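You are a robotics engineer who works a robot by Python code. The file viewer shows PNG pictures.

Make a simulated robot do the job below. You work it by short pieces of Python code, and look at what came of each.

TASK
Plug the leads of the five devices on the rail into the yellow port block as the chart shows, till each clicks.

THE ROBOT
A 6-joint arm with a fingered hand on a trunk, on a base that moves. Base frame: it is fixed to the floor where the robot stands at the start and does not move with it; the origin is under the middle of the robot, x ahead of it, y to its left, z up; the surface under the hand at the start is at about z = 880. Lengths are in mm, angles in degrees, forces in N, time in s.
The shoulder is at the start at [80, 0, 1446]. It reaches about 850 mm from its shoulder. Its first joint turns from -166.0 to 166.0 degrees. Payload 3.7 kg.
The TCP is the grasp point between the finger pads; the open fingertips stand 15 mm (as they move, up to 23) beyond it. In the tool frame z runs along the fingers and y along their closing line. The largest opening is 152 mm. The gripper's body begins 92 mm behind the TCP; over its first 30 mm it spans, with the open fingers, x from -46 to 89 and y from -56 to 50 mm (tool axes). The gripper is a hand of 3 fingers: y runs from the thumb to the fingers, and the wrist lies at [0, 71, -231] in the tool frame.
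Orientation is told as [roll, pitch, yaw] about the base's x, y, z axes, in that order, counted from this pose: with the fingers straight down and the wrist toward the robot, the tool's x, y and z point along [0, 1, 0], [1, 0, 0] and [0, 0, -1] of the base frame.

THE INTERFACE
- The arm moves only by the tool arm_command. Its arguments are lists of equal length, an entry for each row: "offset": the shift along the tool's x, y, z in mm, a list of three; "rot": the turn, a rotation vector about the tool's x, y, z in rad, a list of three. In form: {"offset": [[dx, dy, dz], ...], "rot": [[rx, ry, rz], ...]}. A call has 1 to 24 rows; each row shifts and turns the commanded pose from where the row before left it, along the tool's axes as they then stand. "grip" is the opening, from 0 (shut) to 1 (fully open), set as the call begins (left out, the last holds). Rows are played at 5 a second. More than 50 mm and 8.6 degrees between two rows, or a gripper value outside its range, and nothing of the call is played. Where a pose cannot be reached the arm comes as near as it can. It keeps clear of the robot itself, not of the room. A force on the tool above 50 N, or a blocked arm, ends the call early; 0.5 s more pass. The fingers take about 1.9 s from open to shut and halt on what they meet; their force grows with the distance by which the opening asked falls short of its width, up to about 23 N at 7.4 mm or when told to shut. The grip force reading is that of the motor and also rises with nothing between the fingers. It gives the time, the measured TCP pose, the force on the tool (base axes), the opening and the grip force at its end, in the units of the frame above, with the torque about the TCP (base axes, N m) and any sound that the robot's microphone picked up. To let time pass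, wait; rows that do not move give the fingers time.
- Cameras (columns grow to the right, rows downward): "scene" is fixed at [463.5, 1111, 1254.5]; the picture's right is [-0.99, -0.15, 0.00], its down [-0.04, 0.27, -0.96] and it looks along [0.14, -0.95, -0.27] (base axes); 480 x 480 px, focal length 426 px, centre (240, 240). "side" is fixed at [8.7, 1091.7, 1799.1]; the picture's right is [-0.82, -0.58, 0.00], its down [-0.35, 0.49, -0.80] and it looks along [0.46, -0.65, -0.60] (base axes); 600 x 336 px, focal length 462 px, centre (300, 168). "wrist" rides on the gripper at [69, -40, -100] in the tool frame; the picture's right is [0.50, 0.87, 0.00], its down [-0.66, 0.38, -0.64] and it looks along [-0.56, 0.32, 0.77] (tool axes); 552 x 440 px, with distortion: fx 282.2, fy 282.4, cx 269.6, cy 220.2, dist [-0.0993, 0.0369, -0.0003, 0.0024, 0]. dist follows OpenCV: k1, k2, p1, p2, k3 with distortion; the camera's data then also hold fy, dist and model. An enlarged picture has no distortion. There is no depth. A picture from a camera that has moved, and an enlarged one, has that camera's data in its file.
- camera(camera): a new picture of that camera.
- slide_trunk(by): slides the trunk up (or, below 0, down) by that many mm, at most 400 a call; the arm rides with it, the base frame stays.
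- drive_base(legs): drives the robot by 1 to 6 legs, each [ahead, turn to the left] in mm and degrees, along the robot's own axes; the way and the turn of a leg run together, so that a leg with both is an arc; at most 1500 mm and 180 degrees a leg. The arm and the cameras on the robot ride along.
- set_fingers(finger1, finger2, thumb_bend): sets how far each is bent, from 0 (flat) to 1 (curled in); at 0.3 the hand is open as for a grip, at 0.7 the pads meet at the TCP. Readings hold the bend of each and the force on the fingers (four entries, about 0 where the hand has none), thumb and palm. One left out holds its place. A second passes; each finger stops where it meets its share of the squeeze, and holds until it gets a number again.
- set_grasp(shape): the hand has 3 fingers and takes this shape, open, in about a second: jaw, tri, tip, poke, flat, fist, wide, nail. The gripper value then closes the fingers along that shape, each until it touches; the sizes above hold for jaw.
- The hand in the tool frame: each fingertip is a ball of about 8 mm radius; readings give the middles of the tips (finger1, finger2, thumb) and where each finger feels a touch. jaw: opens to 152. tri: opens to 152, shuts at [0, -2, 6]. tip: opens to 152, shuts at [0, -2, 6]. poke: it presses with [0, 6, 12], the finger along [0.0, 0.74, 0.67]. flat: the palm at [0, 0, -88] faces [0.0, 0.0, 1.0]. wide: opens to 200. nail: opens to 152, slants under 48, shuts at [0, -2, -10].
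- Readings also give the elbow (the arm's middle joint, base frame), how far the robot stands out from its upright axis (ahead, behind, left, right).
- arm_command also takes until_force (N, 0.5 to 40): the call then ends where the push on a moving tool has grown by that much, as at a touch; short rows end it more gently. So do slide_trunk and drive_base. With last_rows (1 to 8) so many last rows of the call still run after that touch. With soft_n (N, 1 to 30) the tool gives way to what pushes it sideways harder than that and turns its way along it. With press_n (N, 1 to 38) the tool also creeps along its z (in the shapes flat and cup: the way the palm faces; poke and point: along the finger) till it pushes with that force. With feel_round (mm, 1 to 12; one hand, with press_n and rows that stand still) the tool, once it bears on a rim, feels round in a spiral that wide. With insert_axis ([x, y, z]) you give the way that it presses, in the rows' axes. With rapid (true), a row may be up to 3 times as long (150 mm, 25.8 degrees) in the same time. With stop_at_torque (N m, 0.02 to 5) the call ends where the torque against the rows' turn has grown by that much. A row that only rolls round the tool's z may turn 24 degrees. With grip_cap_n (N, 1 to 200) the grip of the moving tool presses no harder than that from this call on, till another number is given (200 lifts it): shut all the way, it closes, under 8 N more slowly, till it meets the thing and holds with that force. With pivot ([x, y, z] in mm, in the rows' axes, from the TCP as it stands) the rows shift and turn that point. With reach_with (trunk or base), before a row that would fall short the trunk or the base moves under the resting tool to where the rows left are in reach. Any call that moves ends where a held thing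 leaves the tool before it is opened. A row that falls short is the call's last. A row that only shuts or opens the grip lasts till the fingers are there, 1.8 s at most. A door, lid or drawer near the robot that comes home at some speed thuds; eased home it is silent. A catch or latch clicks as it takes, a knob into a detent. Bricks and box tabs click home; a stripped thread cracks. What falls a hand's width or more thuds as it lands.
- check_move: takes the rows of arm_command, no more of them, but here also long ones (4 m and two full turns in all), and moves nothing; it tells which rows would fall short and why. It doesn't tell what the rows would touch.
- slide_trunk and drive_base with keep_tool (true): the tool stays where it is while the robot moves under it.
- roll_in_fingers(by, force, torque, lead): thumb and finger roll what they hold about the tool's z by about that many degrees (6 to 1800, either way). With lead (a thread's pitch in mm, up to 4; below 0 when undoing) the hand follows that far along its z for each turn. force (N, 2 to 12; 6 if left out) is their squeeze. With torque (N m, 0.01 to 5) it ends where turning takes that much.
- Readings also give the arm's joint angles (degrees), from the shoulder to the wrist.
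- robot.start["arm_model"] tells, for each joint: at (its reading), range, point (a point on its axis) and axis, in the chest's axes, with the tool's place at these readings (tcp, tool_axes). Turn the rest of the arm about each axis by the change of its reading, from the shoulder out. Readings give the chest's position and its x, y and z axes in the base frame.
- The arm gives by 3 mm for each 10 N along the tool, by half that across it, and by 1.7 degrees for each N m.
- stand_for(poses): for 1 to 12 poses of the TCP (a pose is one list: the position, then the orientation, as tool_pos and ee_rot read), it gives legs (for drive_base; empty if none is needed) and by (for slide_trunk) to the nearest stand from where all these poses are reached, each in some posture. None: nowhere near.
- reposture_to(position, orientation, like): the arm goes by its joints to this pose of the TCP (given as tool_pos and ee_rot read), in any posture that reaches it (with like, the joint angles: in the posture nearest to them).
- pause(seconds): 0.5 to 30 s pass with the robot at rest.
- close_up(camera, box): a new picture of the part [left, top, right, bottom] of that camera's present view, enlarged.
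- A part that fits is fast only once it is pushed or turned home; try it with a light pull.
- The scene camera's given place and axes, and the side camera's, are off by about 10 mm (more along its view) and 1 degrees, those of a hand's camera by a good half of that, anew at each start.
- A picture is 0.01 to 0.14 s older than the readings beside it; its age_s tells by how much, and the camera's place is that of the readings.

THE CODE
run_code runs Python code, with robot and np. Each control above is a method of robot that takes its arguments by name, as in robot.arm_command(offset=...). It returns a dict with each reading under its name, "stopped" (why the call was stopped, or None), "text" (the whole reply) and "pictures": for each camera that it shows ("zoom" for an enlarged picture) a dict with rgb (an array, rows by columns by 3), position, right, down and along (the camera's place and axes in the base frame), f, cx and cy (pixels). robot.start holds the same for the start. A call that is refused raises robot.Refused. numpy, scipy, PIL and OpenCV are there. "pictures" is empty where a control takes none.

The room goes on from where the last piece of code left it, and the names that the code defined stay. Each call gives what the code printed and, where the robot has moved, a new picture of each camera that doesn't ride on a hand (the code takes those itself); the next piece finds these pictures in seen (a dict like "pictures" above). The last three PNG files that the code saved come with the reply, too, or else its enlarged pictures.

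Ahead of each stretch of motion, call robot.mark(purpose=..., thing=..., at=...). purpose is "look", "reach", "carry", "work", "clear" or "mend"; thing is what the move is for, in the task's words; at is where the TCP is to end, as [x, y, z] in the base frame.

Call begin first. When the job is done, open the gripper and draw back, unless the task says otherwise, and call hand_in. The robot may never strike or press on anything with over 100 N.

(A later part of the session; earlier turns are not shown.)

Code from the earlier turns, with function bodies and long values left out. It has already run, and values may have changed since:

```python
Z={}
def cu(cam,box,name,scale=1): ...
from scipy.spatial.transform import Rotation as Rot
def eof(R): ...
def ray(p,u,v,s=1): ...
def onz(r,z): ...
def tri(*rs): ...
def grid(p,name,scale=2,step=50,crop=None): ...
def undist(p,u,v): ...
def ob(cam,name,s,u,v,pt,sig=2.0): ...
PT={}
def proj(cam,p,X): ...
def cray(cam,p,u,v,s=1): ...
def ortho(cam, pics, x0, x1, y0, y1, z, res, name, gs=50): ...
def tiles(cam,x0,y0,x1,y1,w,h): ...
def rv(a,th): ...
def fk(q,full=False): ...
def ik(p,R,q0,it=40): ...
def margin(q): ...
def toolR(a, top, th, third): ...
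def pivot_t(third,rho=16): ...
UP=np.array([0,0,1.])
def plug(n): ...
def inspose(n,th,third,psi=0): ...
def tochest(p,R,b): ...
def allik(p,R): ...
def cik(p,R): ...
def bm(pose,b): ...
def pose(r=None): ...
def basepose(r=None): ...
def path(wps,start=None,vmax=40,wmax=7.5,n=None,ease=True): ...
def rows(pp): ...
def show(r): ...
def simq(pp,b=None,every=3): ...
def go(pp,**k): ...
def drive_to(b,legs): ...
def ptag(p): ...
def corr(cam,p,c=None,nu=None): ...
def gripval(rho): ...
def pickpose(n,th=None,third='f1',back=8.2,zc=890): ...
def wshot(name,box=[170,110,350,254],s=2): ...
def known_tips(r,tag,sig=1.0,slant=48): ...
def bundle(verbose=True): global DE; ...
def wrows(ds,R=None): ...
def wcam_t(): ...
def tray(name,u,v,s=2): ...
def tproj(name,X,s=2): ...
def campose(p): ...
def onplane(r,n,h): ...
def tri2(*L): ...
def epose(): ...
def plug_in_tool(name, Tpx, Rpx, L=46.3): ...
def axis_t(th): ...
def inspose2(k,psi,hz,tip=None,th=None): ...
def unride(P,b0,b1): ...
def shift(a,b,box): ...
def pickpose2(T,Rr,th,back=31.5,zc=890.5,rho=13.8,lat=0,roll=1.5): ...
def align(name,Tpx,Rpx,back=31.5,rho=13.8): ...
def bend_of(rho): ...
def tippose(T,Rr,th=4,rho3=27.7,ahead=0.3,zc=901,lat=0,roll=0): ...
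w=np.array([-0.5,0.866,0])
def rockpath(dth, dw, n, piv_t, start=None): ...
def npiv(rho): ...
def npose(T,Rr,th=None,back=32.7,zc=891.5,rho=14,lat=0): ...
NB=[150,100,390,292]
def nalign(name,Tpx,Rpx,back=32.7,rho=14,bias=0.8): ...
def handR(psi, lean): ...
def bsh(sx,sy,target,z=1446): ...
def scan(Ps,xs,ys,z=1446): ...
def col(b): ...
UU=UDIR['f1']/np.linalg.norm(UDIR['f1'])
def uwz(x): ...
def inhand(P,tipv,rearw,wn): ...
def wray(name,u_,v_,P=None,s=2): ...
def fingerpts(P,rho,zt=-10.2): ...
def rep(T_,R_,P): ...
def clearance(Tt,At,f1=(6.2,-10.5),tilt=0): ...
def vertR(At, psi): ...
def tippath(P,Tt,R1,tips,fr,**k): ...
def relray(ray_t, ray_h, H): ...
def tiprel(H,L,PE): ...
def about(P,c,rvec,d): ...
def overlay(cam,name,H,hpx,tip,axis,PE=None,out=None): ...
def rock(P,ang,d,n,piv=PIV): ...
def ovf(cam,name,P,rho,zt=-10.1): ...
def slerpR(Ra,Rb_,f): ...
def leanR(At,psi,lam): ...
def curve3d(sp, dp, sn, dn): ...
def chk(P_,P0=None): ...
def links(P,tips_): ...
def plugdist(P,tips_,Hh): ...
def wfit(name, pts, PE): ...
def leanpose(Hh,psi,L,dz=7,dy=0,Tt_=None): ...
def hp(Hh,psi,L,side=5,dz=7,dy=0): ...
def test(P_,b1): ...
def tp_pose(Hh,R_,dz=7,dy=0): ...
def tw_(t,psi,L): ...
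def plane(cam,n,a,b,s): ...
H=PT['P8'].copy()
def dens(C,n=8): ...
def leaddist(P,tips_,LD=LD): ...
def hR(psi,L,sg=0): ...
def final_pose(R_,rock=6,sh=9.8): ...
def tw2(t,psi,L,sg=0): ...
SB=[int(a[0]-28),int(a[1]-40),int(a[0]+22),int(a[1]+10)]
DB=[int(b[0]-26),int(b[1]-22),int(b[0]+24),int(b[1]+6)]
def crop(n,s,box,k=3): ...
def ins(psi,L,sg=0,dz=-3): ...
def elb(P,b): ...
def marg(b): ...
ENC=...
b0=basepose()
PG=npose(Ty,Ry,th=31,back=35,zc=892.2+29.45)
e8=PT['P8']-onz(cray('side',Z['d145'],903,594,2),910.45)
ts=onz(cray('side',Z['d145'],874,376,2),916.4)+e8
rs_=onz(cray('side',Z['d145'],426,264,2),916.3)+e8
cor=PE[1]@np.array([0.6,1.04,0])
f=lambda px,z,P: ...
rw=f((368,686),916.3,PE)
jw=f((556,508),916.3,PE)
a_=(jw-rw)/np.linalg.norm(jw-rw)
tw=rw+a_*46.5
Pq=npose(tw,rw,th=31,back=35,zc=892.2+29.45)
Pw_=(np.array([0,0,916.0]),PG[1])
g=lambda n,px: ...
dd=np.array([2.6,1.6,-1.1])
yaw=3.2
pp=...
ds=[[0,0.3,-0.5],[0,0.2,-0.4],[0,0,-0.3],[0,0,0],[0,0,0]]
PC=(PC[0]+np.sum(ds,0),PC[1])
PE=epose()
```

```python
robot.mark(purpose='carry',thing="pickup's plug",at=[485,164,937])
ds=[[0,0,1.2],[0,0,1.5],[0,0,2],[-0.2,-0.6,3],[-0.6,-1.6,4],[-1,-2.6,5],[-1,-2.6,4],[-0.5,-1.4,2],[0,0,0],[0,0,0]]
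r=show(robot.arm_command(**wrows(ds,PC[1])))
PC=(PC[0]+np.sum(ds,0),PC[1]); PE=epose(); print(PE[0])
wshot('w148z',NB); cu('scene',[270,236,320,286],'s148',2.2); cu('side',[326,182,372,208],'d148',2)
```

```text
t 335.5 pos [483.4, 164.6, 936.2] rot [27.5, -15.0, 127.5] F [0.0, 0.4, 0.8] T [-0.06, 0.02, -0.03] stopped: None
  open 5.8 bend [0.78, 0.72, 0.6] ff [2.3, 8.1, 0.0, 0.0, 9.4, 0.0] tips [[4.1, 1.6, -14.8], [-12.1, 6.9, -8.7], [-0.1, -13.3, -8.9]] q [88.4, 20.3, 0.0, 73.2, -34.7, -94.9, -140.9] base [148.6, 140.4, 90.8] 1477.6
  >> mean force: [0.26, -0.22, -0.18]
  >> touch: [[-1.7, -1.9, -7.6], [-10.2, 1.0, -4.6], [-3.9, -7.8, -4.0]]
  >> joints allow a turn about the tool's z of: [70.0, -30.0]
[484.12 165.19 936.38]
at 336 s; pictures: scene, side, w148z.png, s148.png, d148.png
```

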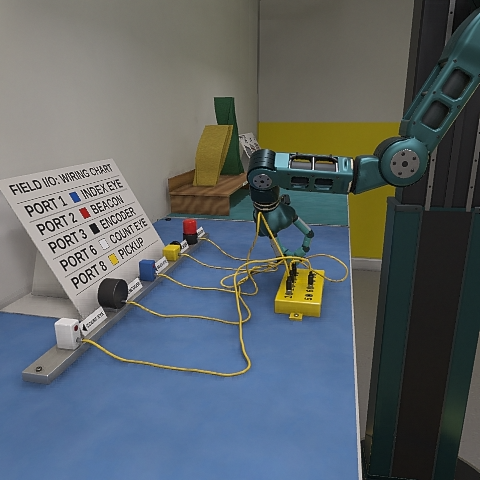

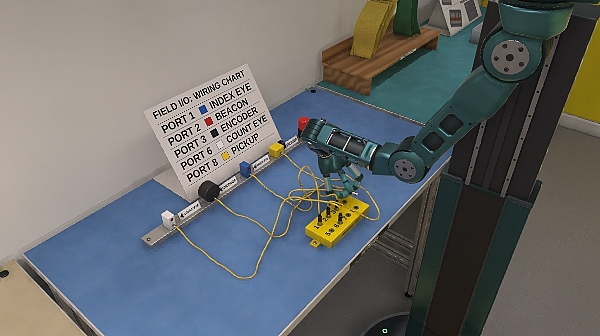

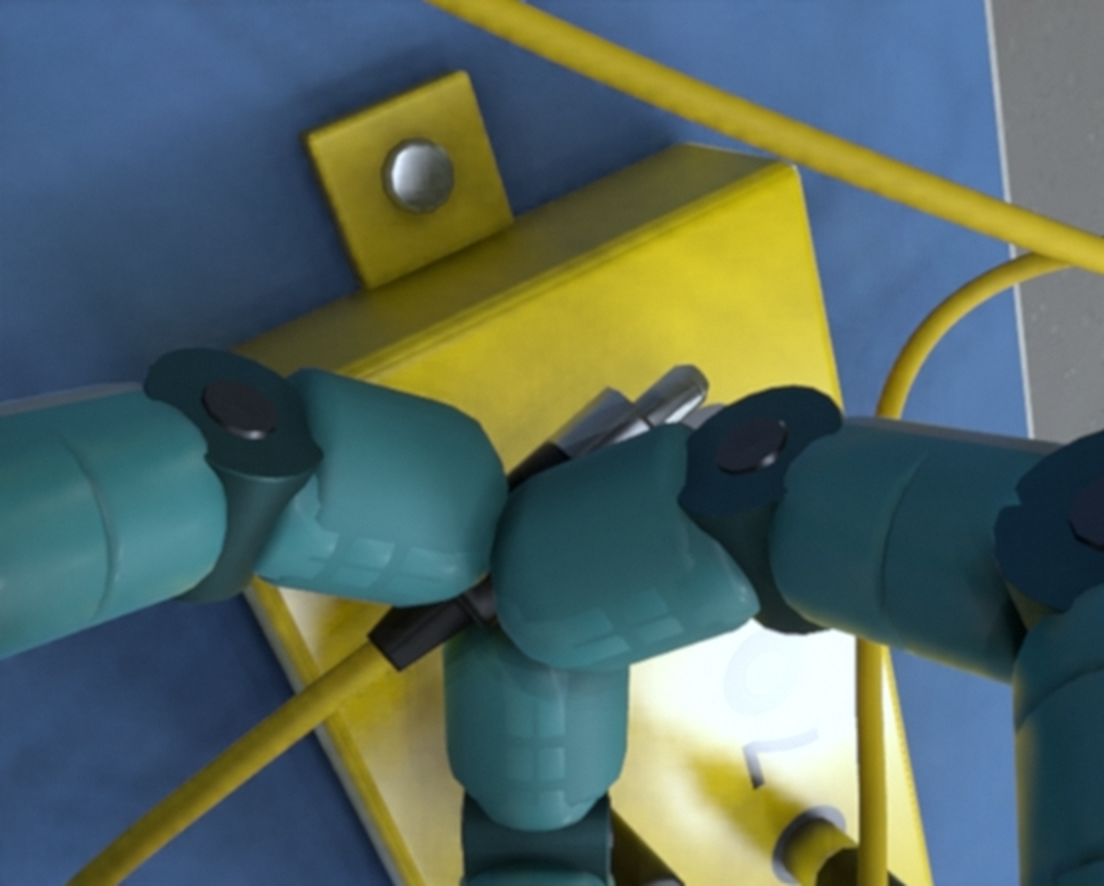

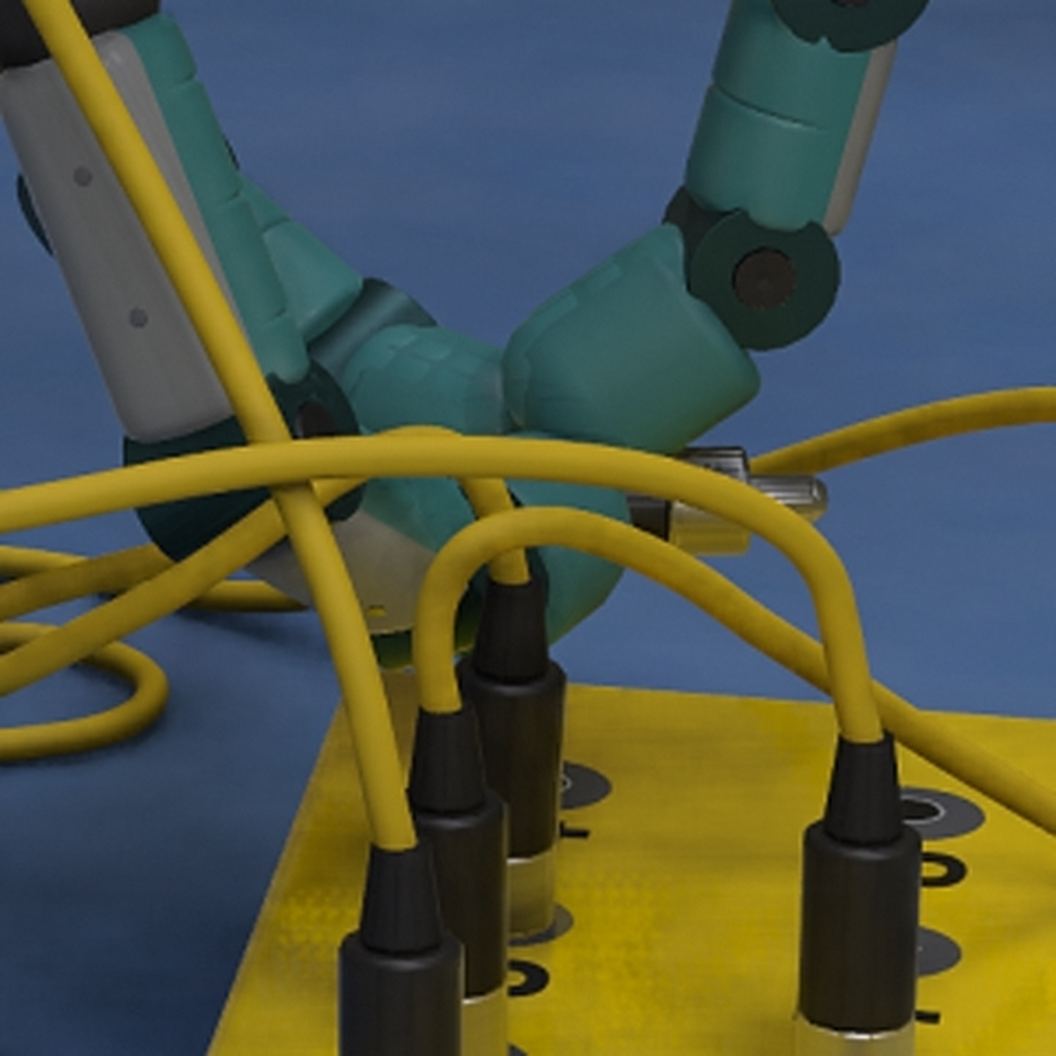

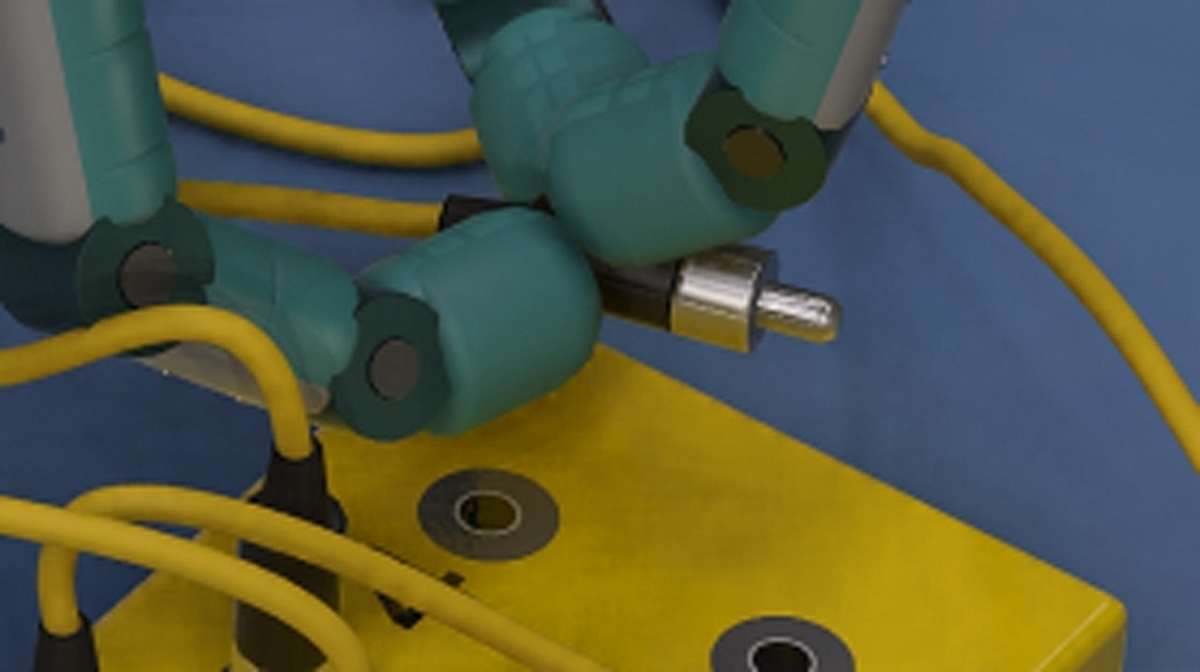

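```python
T_,res=tri(cray('scene',Z['s148'],830,497,2.2),cray('side',Z['d148'],838,322,2)); print(T_,res)
Tw_,res=tri(cray('scene',Z['s148'],830,497,2.2),cray('side',Z['d148'],838,322,2),wray('w148z',696,377,PE)); print(Tw_,res)
R_,res=tri(cray('side',Z['d148'],450,218,2),wray('w148z',385,652,PE)); print(R_,res)
Tt,At=rep(Tw_,R_,PE); print(PE[1]@At)
# by the wrist rays alone (tip and rear), 47 long, with the pinch between the two touch points
tips_=np.array(r['fingertips']); print(uwz(tips_[0]),uwz(tips_[1]),uwz(tips_[2]))
def f1room(P):
    # lowest room of f1's knuckle and pad corner over the block's top or edge
    out=[]
    dz=np.array([tips_[0]@UU,tips_[0][2]])-np.array([6.4,-6.2])
    nrm=np.array([-0.997,0.072,0])
    for c,r_,k in (((28.6,-13.3),8.5,0.5),((25.7,-1),0,0.7),((51.5,-41.4),9,0.2),((9.6,3.5),0,1)):
        x=np.array(c)+dz*k; m=99
        for s in (-8,8):
            X=P[0]+P[1]@(x[0]*UU+x[1]*UP+s*w); o=(X-H)@nrm-23.7; h=X[2]-H[2]
            m=min(m,(h if o<0 else (np.hypot(o,h) if h>0 else o))-r_)
        out.append(round(m,1))
    return out
for psi in (-20,-14,-8):
    for L in (50,54,57):
        R2=hR(psi,L,0); P=tp_pose(H,R2,-4.5); a=R2@At
        print(psi,L,test(P,b0),'lean %.1f'%np.degrees(np.arccos(-a[2])),(-a).round(2),f1room(P),leaddist(P,tips_),min(plugdist(P,tips_,PT['P3']).values()),'cam',(P[0]+P[1]@np.array([69,-40,-100.])).round())
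```

```text
[460.66 160.35 936.98] [np.float64(0.39893474235800236), np.float64(0.39893474235822024)]
[461.14 159.7  936.42] [np.float64(0.7843233527954584), np.float64(0.2603499750411929), np.float64(0.6936951353337072)]
[506.42 168.68 936.21] [np.float64(0.12011953619189776), np.float64(0.12011953619178337)]
tip [20.2 -0.9 12.2] rear [-19.4  -0.9 -11.5] len 46.2 theta 31 side 0 tip past ball line 33.8 ball above axis 3.9
[-0.98 -0.19  0.  ]
[  4.35  -0.66 -14.8 ] [-7.03 12.03 -8.7 ] [ -6.74 -11.47  -8.9 ]
-20 50 (31, 58, -19, 'ok') lean 9.2 [ 0.15 -0.05  0.99] [np.float64(0.5), np.float64(4.7), np.float64(25.4), np.float64(16.3)] {'f1': (0, 11), 'f2': (7, 12), 'th': (1, 9)} 15.6 cam [335. 155. 963.]
-20 54 (29, 56, -19, 'ok') lean 5.2 [ 0.08 -0.03  1.  ] [np.float64(-1.4), np.float64(3.5), np.float64(25.4), np.float64(15.9)] {'f1': (-2, 9), 'f2': (6, 12), 'th': (0, 6)} 18.0 cam [332. 157. 956.]
-20 57 (27, 54, -18, 'ok') lean 2.2 [ 0.04 -0.01  1.  ] [np.float64(-2.7), np.float64(2.6), np.float64(25.6), np.float64(15.5)] {'f1': (-3, 7), 'f2': (5, 11), 'th': (-1, 8)} 19.8 cam [329. 158. 951.]
-14 50 (40, 62, -22, 'ok') lean 9.2 [ 0.15 -0.04  0.99] [np.float64(0.7), np.float64(4.7), np.float64(27.8), np.float64(16.3)] {'f1': (1, 11), 'f2': (5, 11), 'th': (3, 9)} 17.8 cam [339. 143. 963.]
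-14 54 (38, 59, -22, 'ok') lean 5.2 [ 0.09 -0.02  1.  ] [np.float64(-0.9), np.float64(3.5), np.float64(27.8), np.float64(15.9)] {'f1': (-2, 8), 'f2': (5, 11), 'th': (1, 9)} 20.5 cam [335. 144. 956.]
-14 57 (36, 57, -22, 'ok') lean 2.2 [ 0.04 -0.01  1.  ] [np.float64(-2.1), np.float64(2.6), np.float64(28.0), np.float64(15.5)] {'f1': (-4, 6), 'f2': (4, 11), 'th': (-1, 9)} 22.5 cam [333. 145. 951.]
-8 50 (41, 67, -24, 'ok') lean 9.2 [ 0.16 -0.02  0.99] [np.float64(1.0), np.float64(4.7), np.float64(29.4), np.float64(16.3)] {'f1': (-5, 2), 'f2': (4, 10), 'th': (4, 10)} 20.3 cam [344. 132. 963.]
-8 54 (41, 64, -25, 'ok') lean 5.2 [ 0.09 -0.01  1.  ] [np.float64(-0.4), np.float64(3.5), np.float64(29.5), np.float64(15.9)] {'f1': (-6, 0), 'f2': (4, 11), 'th': (2, 9)} 23.2 cam [340. 133. 956.]
-8 57 (41, 63, -25, 'ok') lean 2.2 [ 0.04 -0.01  1.  ] [np.float64(-1.3), np.float64(2.6), np.float64(29.7), np.float64(15.5)] {'f1': (-8, 2), 'f2': (4, 12), 'th': (1, 9)} 25.4 cam [338. 133. 951.]
at 336 s; pictures: scene, side
```

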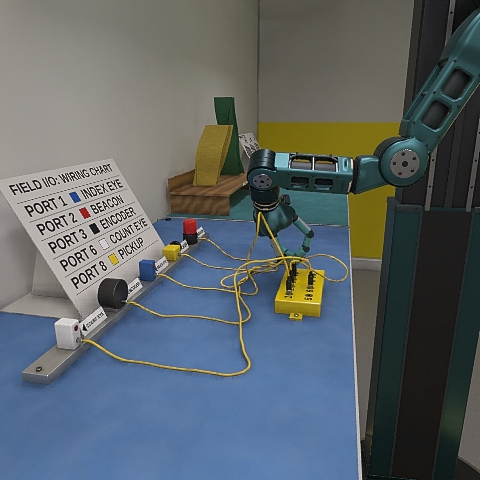

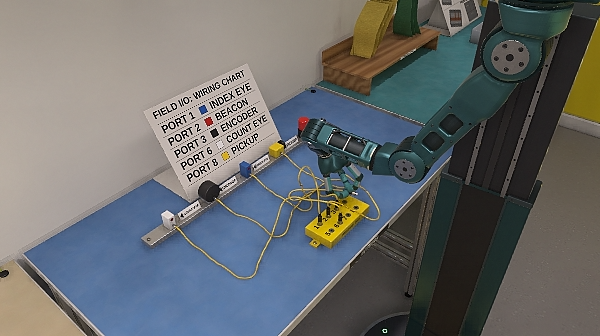

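```python
curve3d([(560,490),(620,528),(690,575),(750,612),(810,648),(870,675),(930,686),(990,668),(1022,625),(1025,575),(995,525),(940,477),(870,443),(790,432),(720,438),(660,455),(600,478),(520,507)],[(333,440),(345,390),(385,385),(450,402),(520,435),(600,473),(680,510),(760,555),(840,594),(900,606),(945,585),(958,535),(945,480),(910,415),(865,340),(820,278),(755,222),(700,175)],'s142','d142')
```

```text
(560, 490) [array([483., 290., 976.]), array([484., 254., 964.]), array([486.,  92., 908.])]
(620, 528) [array([471., 240., 951.]), array([471.,  88., 897.])]
(690, 575) [array([455., 225., 935.]), array([452.,  91., 886.])]
(750, 612) [array([440., 212., 922.]), array([437.,  98., 880.])]
(810, 648) [array([426., 203., 911.]), array([422., 107., 874.])]
(870, 675) [array([412., 197., 902.]), array([407., 122., 873.])]
(930, 686) [array([398., 191., 898.]), array([394., 146., 881.])]
(990, 668) [array([384., 186., 902.])]
(1022, 625) [array([380., 214., 923.]), array([378., 190., 914.])]
(1025, 575) [array([383., 238., 944.]), array([377., 188., 926.])]
(995, 525) [array([391., 254., 961.]), array([385., 182., 936.])]
(940, 477) [array([404., 266., 975.]), array([397., 177., 945.])]
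(870, 443) [array([420., 275., 985.]), array([413., 167., 949.])]
(790, 432) [array([436., 277., 987.]), array([431., 150., 946.])]
(720, 438) [array([450., 273., 984.]), array([447., 135., 939.])]
(660, 455) [array([463., 266., 977.]), array([461., 120., 928.])]
(600, 478) [array([475., 257., 968.]), array([476., 104., 916.])]
(520, 507) [array([492., 276., 967.]), array([492., 250., 958.]), array([497.,  79., 899.])]
at 336 s; pictures: none, as the robot has not moved
```

```python
LD=dens(np.array([(496,263,958),(492,255,965),(484,252,963),(471,240,951),(455,225,935),(440,212,922),(426,203,911),(412,197,902),(398,191,898),(384,186,902),(378,190,914),(377,188,926),(385,182,936),(397,177,945),(413,167,949),(431,150,946),(447,135,939),(461,120,928),(476,104,916),(497,79,899)],float))
wps=[tw2([460,165,941],6,-12),tw2([456.5,177,943],-5,15),tw2([453,184.5,936],-11.5,39),tw2([451.4,186,925],-12.5,52),tw2(H+[0.3,0,6.5],-12.5,56)]
pp=path(wps,start=PC,vmax=10,wmax=4.6); t=robot.check_move(**rows(pp))['text']; print(len(pp),t[:100]); print(simq(pp,every=4))
for i,P in enumerate(pp):
    tp=P[0]+P[1]@Tt
    print(i,tp.round(),leaddist(P,tips_,LD),min(v[0] for v in leaddist(P,tips_,ENC).values()),min(plugdist(P,tips_,PT['P3']).values()))
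```

```text
25 every row is in reach
fingertips at the last pose, as now bent (base frame): [[438.0, 189.0, 945.0],
    0 [484.04 164.71 936.11] 20 [  88   20   74  -35  -95 -141]
    4 [483.03 166.86 944.97] 22 [  89   12   91  -33  -93 -137]
    8 [479.98 170.63 953.61] 27 [  89    2  105  -34  -88 -127]
    12 [474.23 175.48 959.72] 33 [  86   -7  114  -39  -80 -111]
    16 [467.17 180.45 959.5 ] 31 [ 80 -17 116 -51 -72 -86]
    20 [458.97 184.74 956.63] 37 [ 69 -23 110 -70 -70 -55]
    24 [452.64 186.5  940.52] 39 [ 60 -24  97 -85 -76 -28]
19.88773143806658
0 [461. 159. 936.] {'f1': (32, 23), 'f2': (32, -7), 'th': (39, 8)} -6 6.6
1 [461. 160. 937.] {'f1': (32, 23), 'f2': (32, -5), 'th': (39, 9)} -5 6.8
2 [461. 160. 938.] {'f1': (32, 25), 'f2': (31, 0), 'th': (39, 12)} -6 7.2
3 [461. 162. 939.] {'f1': (32, 26), 'f2': (31, 5), 'th': (40, 14)} -10 8.2
4 [460. 163. 940.] {'f1': (32, 26), 'f2': (31, 10), 'th': (40, 16)} -10 9.5
5 [460. 164. 941.] {'f1': (31, 27), 'f2': (32, 15), 'th': (40, 17)} -7 10.8
6 [460. 165. 941.] {'f1': (31, 26), 'f2': (33, 19), 'th': (40, 19)} -5 11.9
7 [460. 167. 942.] {'f1': (30, 29), 'f2': (33, 20), 'th': (40, 20)} -2 13.1
8 [459. 169. 943.] {'f1': (30, 29), 'f2': (34, 22), 'th': (40, 23)} 0 14.2
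9 [459. 171. 943.] {'f1': (30, 31), 'f2': (35, 22), 'th': (40, 25)} 3 15.6
10 [458. 172. 944.] {'f1': (29, 32), 'f2': (36, 19), 'th': (40, 27)} 5 17.1
11 [457. 174. 944.] {'f1': (27, 32), 'f2': (36, 19), 'th': (40, 28)} 8 18.5
12 [457. 176. 944.] {'f1': (25, 31), 'f2': (35, 21), 'th': (40, 29)} 9 19.6
13 [456. 177. 943.] {'f1': (22, 29), 'f2': (34, 22), 'th': (39, 28)} 11 20.4
14 [456. 179. 942.] {'f1': (20, 25), 'f2': (33, 23), 'th': (38, 28)} 12 20.9
15 [455. 180. 941.] {'f1': (18, 22), 'f2': (32, 25), 'th': (36, 29)} 13 21.5
16 [455. 181. 939.] {'f1': (16, 20), 'f2': (31, 25), 'th': (35, 28)} 14 22.2
17 [454. 183. 938.] {'f1': (14, 20), 'f2': (30, 26), 'th': (33, 28)} 16 22.9
18 [454. 184. 937.] {'f1': (11, 15), 'f2': (28, 27), 'th': (31, 27)} 18 23.9
19 [453. 185. 936.] {'f1': (10, 10), 'f2': (27, 27), 'th': (29, 26)} 20 25.0
20 [452. 185. 934.] {'f1': (8, 6), 'f2': (26, 26), 'th': (27, 26)} 22 25.6
21 [452. 186. 930.] {'f1': (7, 4), 'f2': (23, 25), 'th': (23, 24)} 24 25.6
22 [451. 186. 926.] {'f1': (5, 4), 'f2': (20, 23), 'th': (19, 22)} 26 25.5
23 [451. 186. 921.] {'f1': (3, 4), 'f2': (16, 22), 'th': (14, 18)} 26 24.9
24 [451. 186. 917.] {'f1': (2, 3), 'f2': (13, 20), 'th': (10, 15)} 27 24.6
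at 336 s; pictures: scene, side
```

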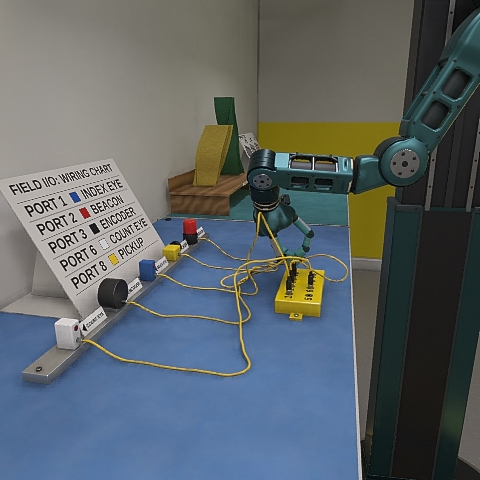

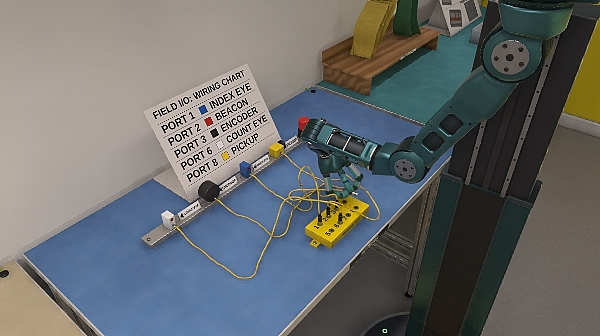

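```python
wps=[tw2([459,160,942],5,-12),tw2([456,175,943],-5.5,15),tw2([453,184.5,936],-11.5,39),tw2([451.4,186,925],-12.5,52),tw2(H+[0.3,0,6.5],-12.5,56)]
pp=path(wps,start=PC,n=24,vmax=10,wmax=4.6); t=robot.check_move(**rows(pp))['text']; print(len(pp),t[:60])
print([min(v[0] for v in leaddist(P,tips_,LD).values()) for P in pp])
if t.startswith('every'):
    robot.mark(purpose='carry',thing="pickup's plug to port 8",at=pp[-1][0].round().tolist())
    r=go(pp); PC=pp[-1]; PE=epose(); print(PE[0],PC[0])
    wshot('w149z',NB); cu('scene',SB,'s149',2.2); cu('side',DB,'d149',2)
```

```text
25 every row is in reach
fingertips at the last pose, as now be
[32, 32, 32, 31, 30, 30, 29, 28, 28, 27, 27, 26, 24, 22, 19, 17, 16, 14, 11, 10, 8, 7, 5, 3, 2]
t 340.8 pos [452.6, 187.9, 940.2] rot [-52.1, 24.5, 95.7] F [-0.3, -0.1, 0.0] T [-0.01, 0.02, 0.04] stopped: None
  open 5.7 bend [0.78, 0.72, 0.6] ff [3.0, 8.0, 0.0, 0.1, 8.9, 0.0] tips [[4.1, 1.6, -14.8], [-12.1, 6.9, -8.7], [-0.1, -13.3, -8.9]] q [60.0, -23.7, 0.0, 96.2, -84.8, -75.5, -27.5] base [148.6, 140.4, 90.8] 1477.6
  >> touch: [[-0.3, -2.3, -8.1], [-10.1, 0.9, -3.6], [-3.7, -8.1, -3.5]]
  >> joints allow a turn about the tool's z of: [270.0, -70.0]
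[453.44 187.9  940.53] [452.64 186.5  940.52]
at 341 s; pictures: scene, side, w149z.png, s149.png, d149.png
```

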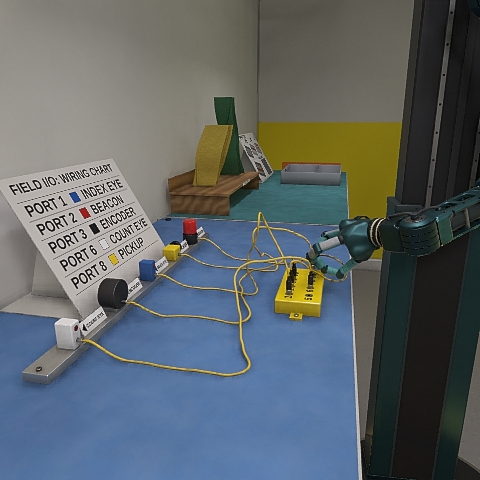

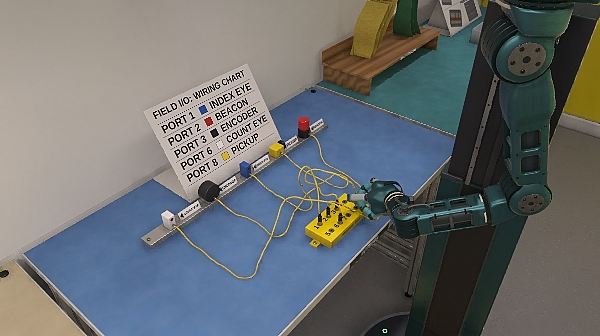

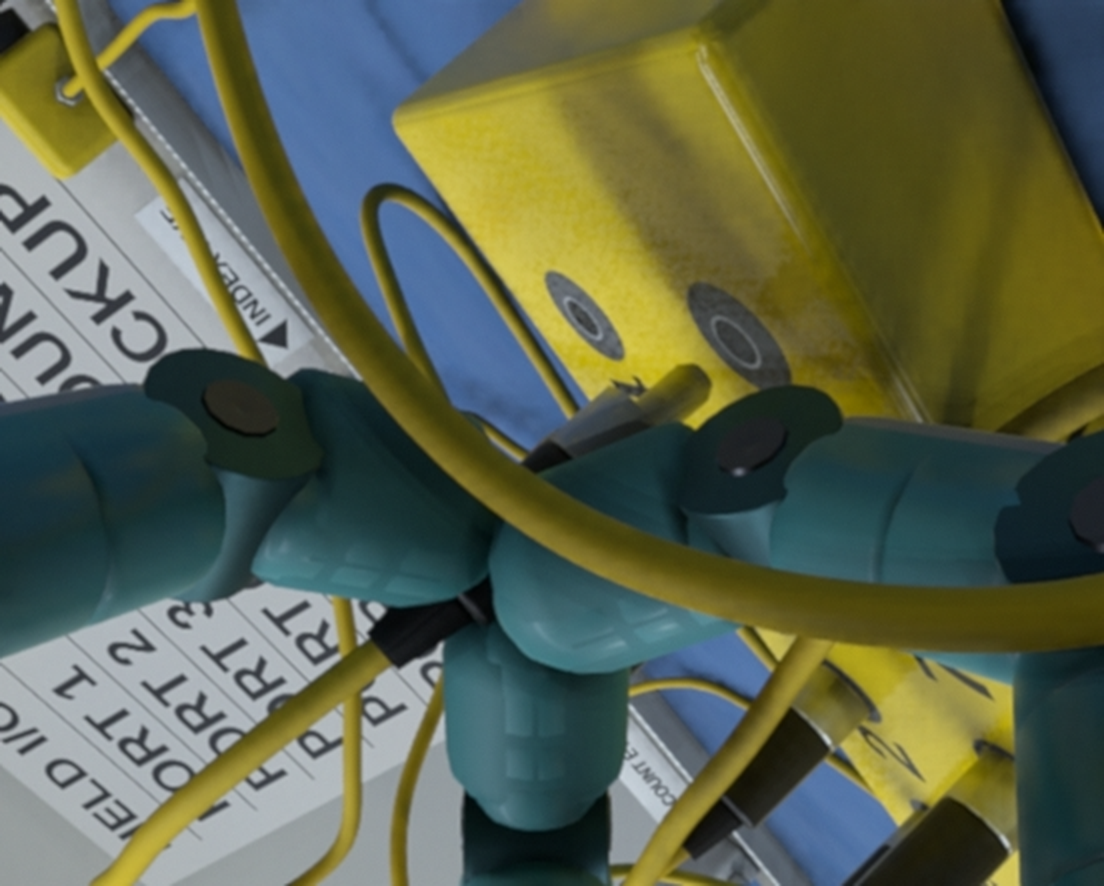

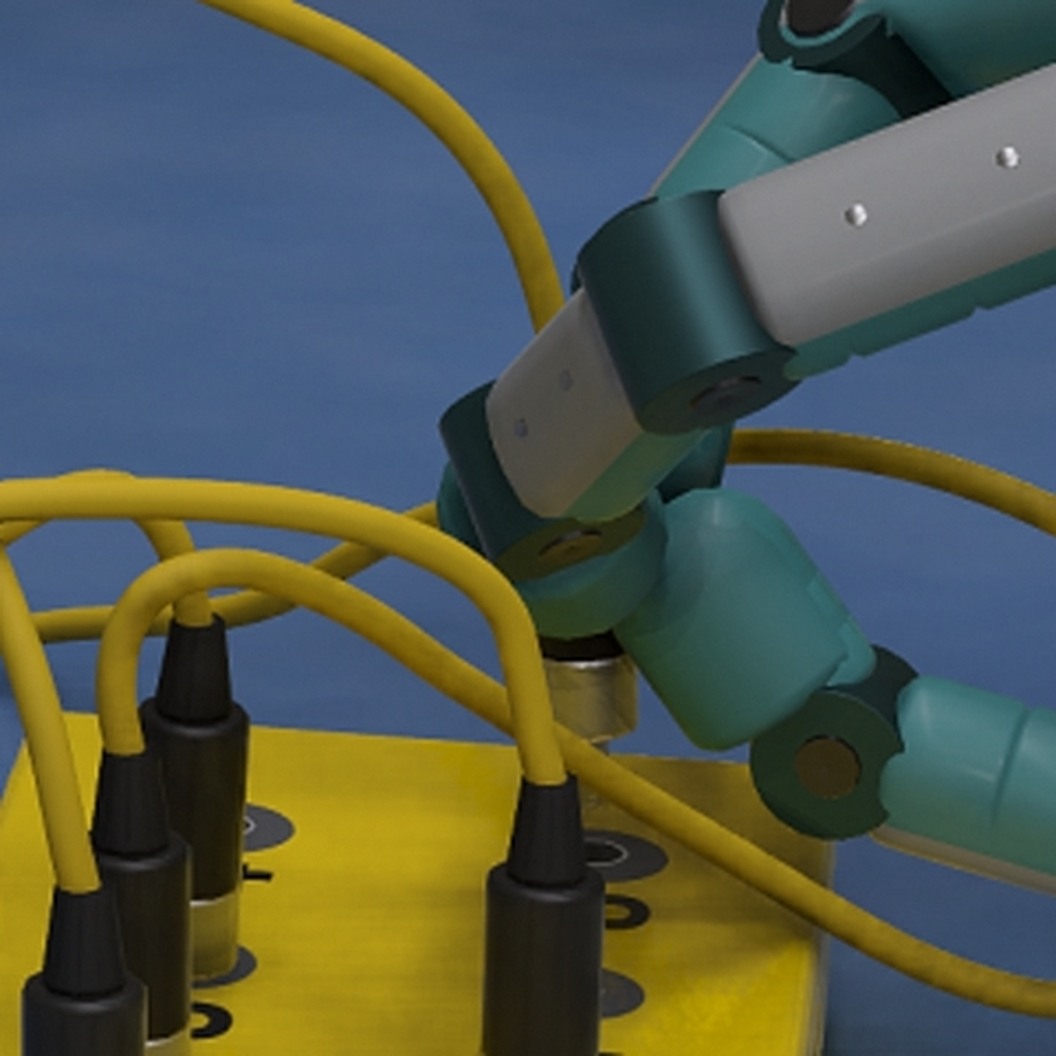

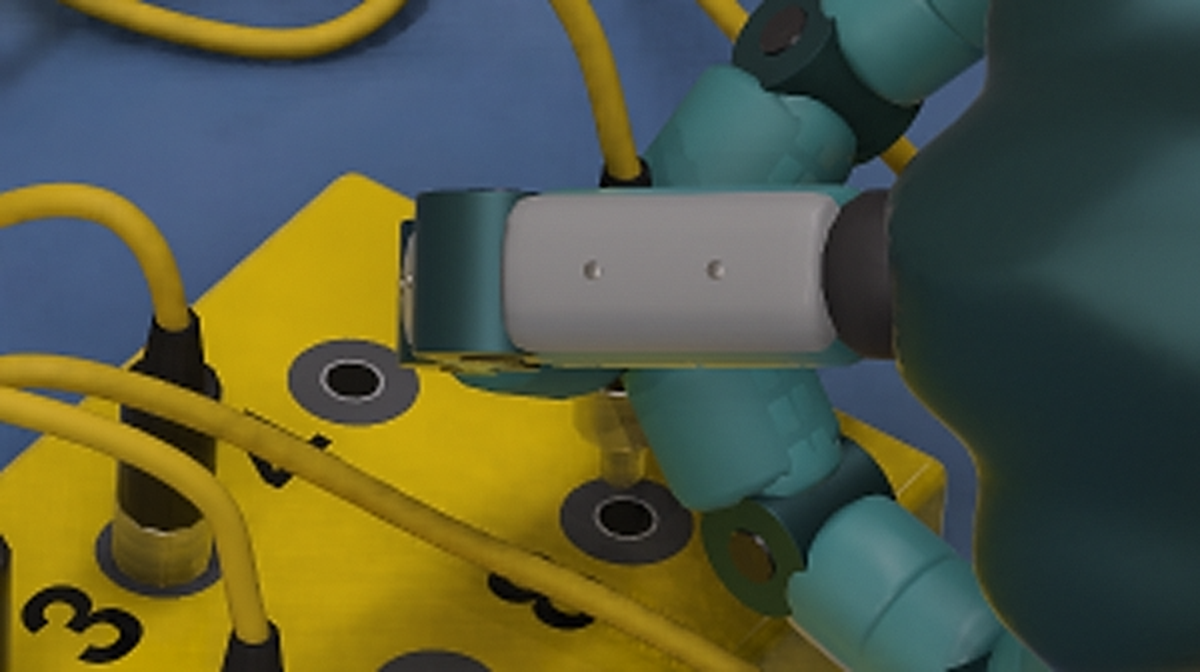

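```python
crop('d149',2,(540,360,720,580),5).save('c1.png'); crop('w149z',2,(580,260,820,460),4).save('c2.png'); crop('s149',2.2,(520,620,700,900),4).save('c3.png')
```

```text
at 341 s; pictures: c1.png, c2.png, c3.png
```

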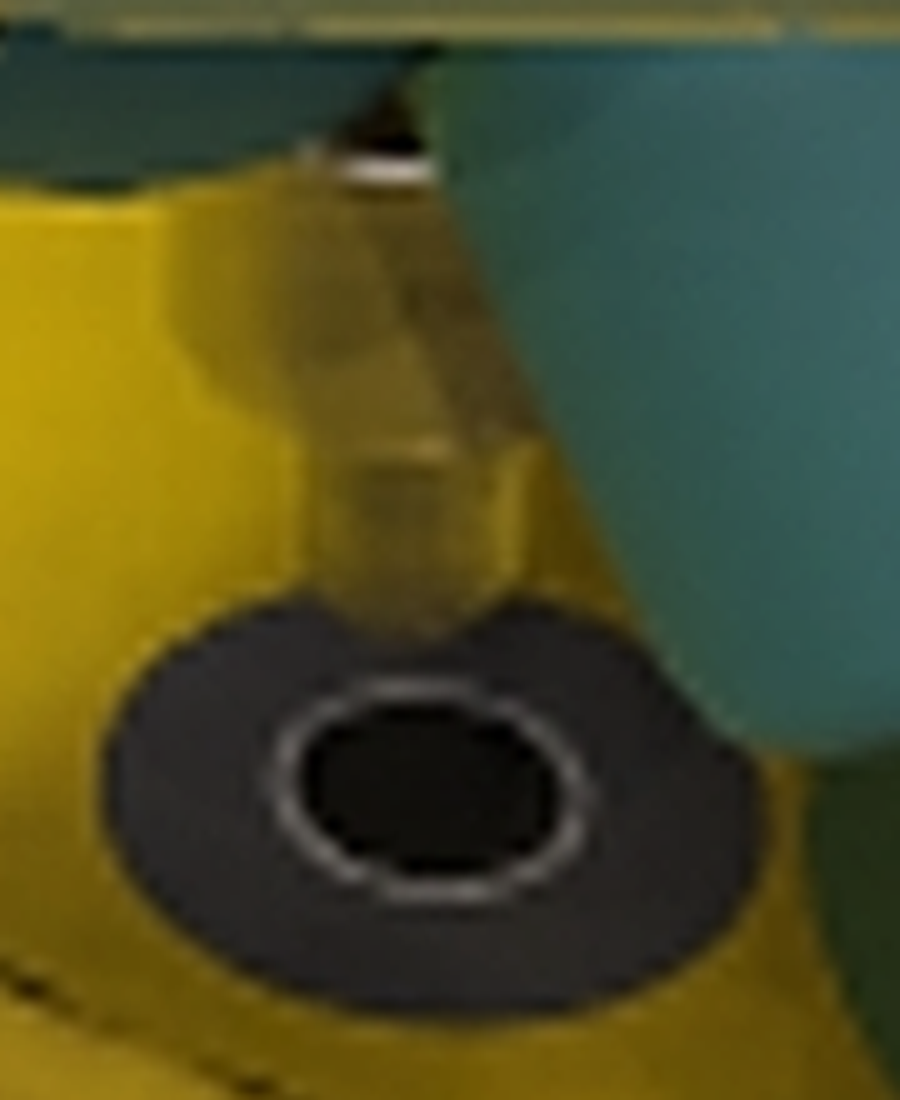

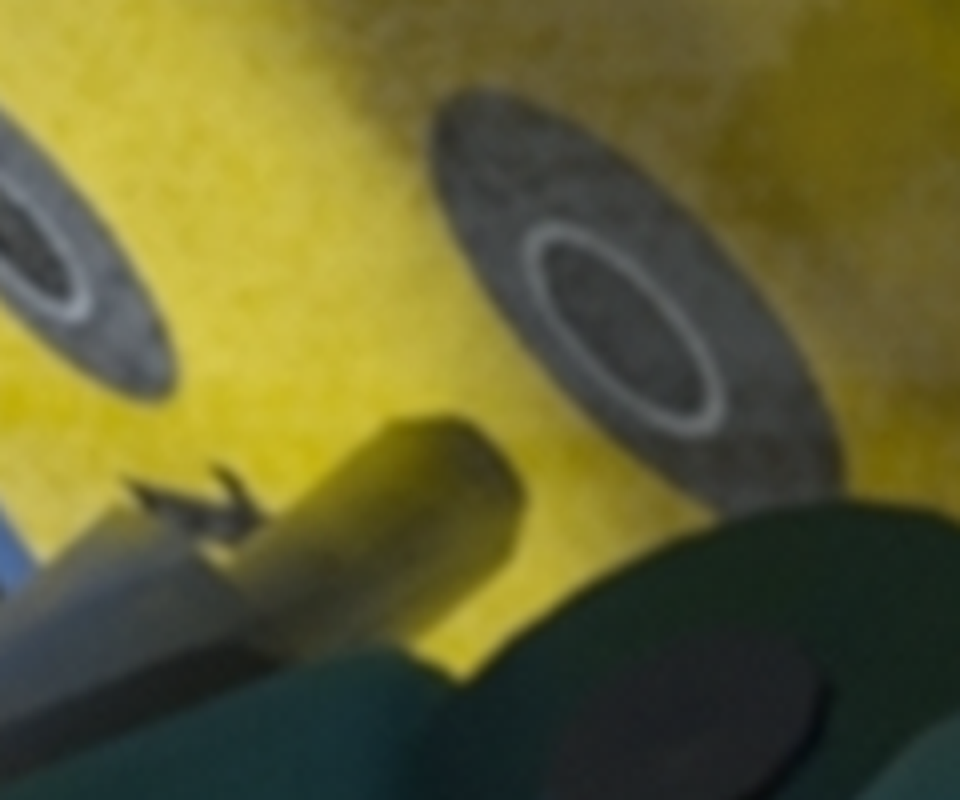

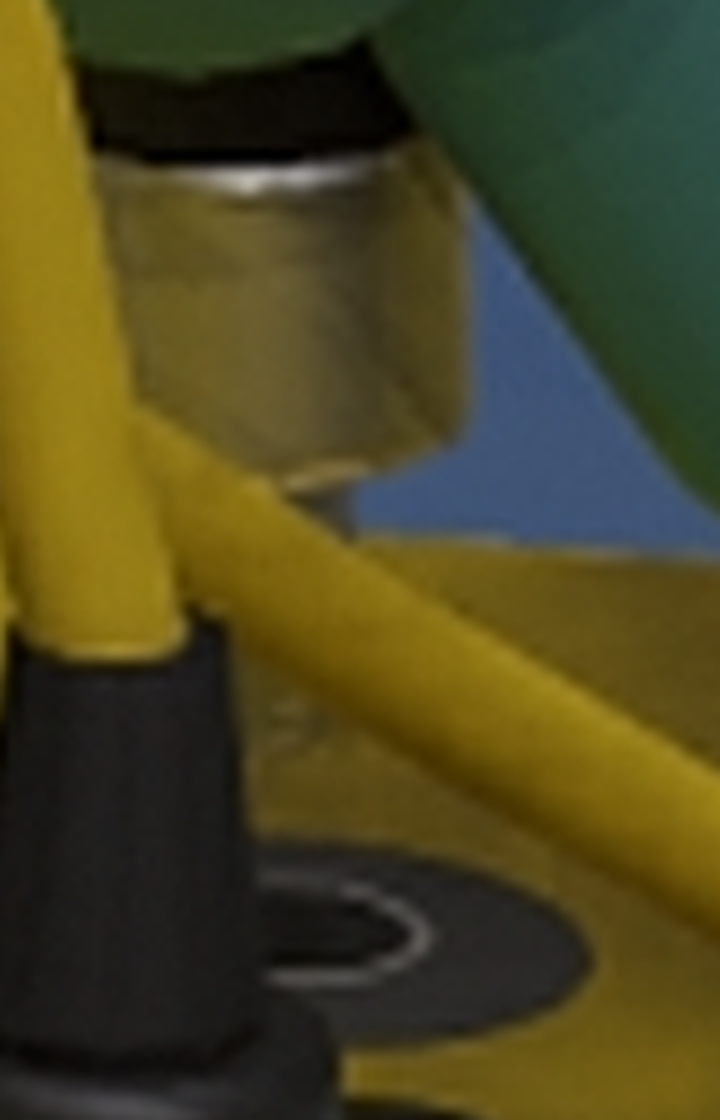

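```python
d=tiprel(H,[('scene','s149',(585,810),(595,852)),('side','d149',(622.4,480),(626.2,518)),('wrist','w149z',(701.8,373),(736,342.5))],PE)
dr=tiprel(H,[('side','d149',(626,172),(626.2,518)),('wrist','w149z',(385,648),(736,342.5))],PE)
a=d-dr; print(np.linalg.norm(a),a/np.linalg.norm(a),PE[1]@At)
PW=wfit('w149z',[('P8',(736,342.5)),('P4',(585,316))],PE)
print(f1room((PW[0]+[0,0,-9.5],PW[1])), PW[0]+PW[1]@Tt-H)
# the knuckle, seen from outside
K,res=tri2(('scene','s149',826,767,2.2),('side','d149',750,555,2)); print('knuckle face',K-H,res)
```

```text
tip-hole [1.13 0.05 5.01] res [0.28 0.44 0.26]
tip-hole [ 4.67 -0.26 51.23] res [0.35 0.35]
46.36242728712442 [-0.08  0.01 -1.  ] [-0.05  0.01 -1.  ]
shift [-2.75 -1.83 -0.13] res [ 0.4 -2.8 -0.5  3.5]
[np.float64(0.5), np.float64(4.2), np.float64(30.1), np.float64(17.0)] [-1.61 -0.48  6.37]
knuckle face [-23.29  14.26  16.37] [np.float64(0.21346587722153765), np.float64(0.21346587722143257)]
at 341 s; pictures: none, as the robot has not moved
```

```python
ds=[[-0.5,0,-0.7],[-0.5,0,-1.2],[-0.2,0,-1.4],[-0.1,0,-1.4],[-0.1,0,-1.3],[-0.1,0,-1.1],[-0.1,0,-0.9],[0,0,0]]
print(np.sum(ds,0))
robot.mark(purpose='carry',thing="pickup's plug into port 8",at=(PE[0]+np.sum(ds,0)).round().tolist())
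r=show(robot.arm_command(**wrows(ds,PC[1]),until_force=4))
PE0=PE; PC=(PC[0]+np.sum(ds,0),PC[1]); PE=epose(); print(PE[0],PC[0],PE[0]-PE0[0])
wshot('w150z',NB); cu('scene',SB,'s150',2.2); cu('side',DB,'d150',2)
```

```text
[-1.6  0.  -8. ]
t 342.9 pos [451.6, 185.5, 932.3] rot [-52.1, 24.5, 95.7] F [1.0, 0.5, 1.6] T [-0.02, -0.03, -0.02] stopped: None
  open 4.9 bend [0.78, 0.72, 0.6] ff [5.9, 10.1, 0.0, 0.0, 11.2, 0.0] tips [[2.1, 2.0, -14.5], [-12.1, 6.9, -8.7], [-0.1, -13.3, -8.9]] q [59.9, -23.5, 0.0, 94.4, -85.1, -75.4, -25.9] base [148.6, 140.4, 90.8] 1477.6
  >> touch: [[-2.6, -2.2, -7.9], [-9.9, -0.5, -3.0], [-4.0, -7.8, -4.4]]
  >> joints allow a turn about the tool's z of: [270.0, -60.0]
[451.77 185.87 933.38] [451.04 186.5  932.52] [-1.67 -2.04 -7.14]
at 343 s; pictures: scene, side, w150z.png, s150.png, d150.png
```

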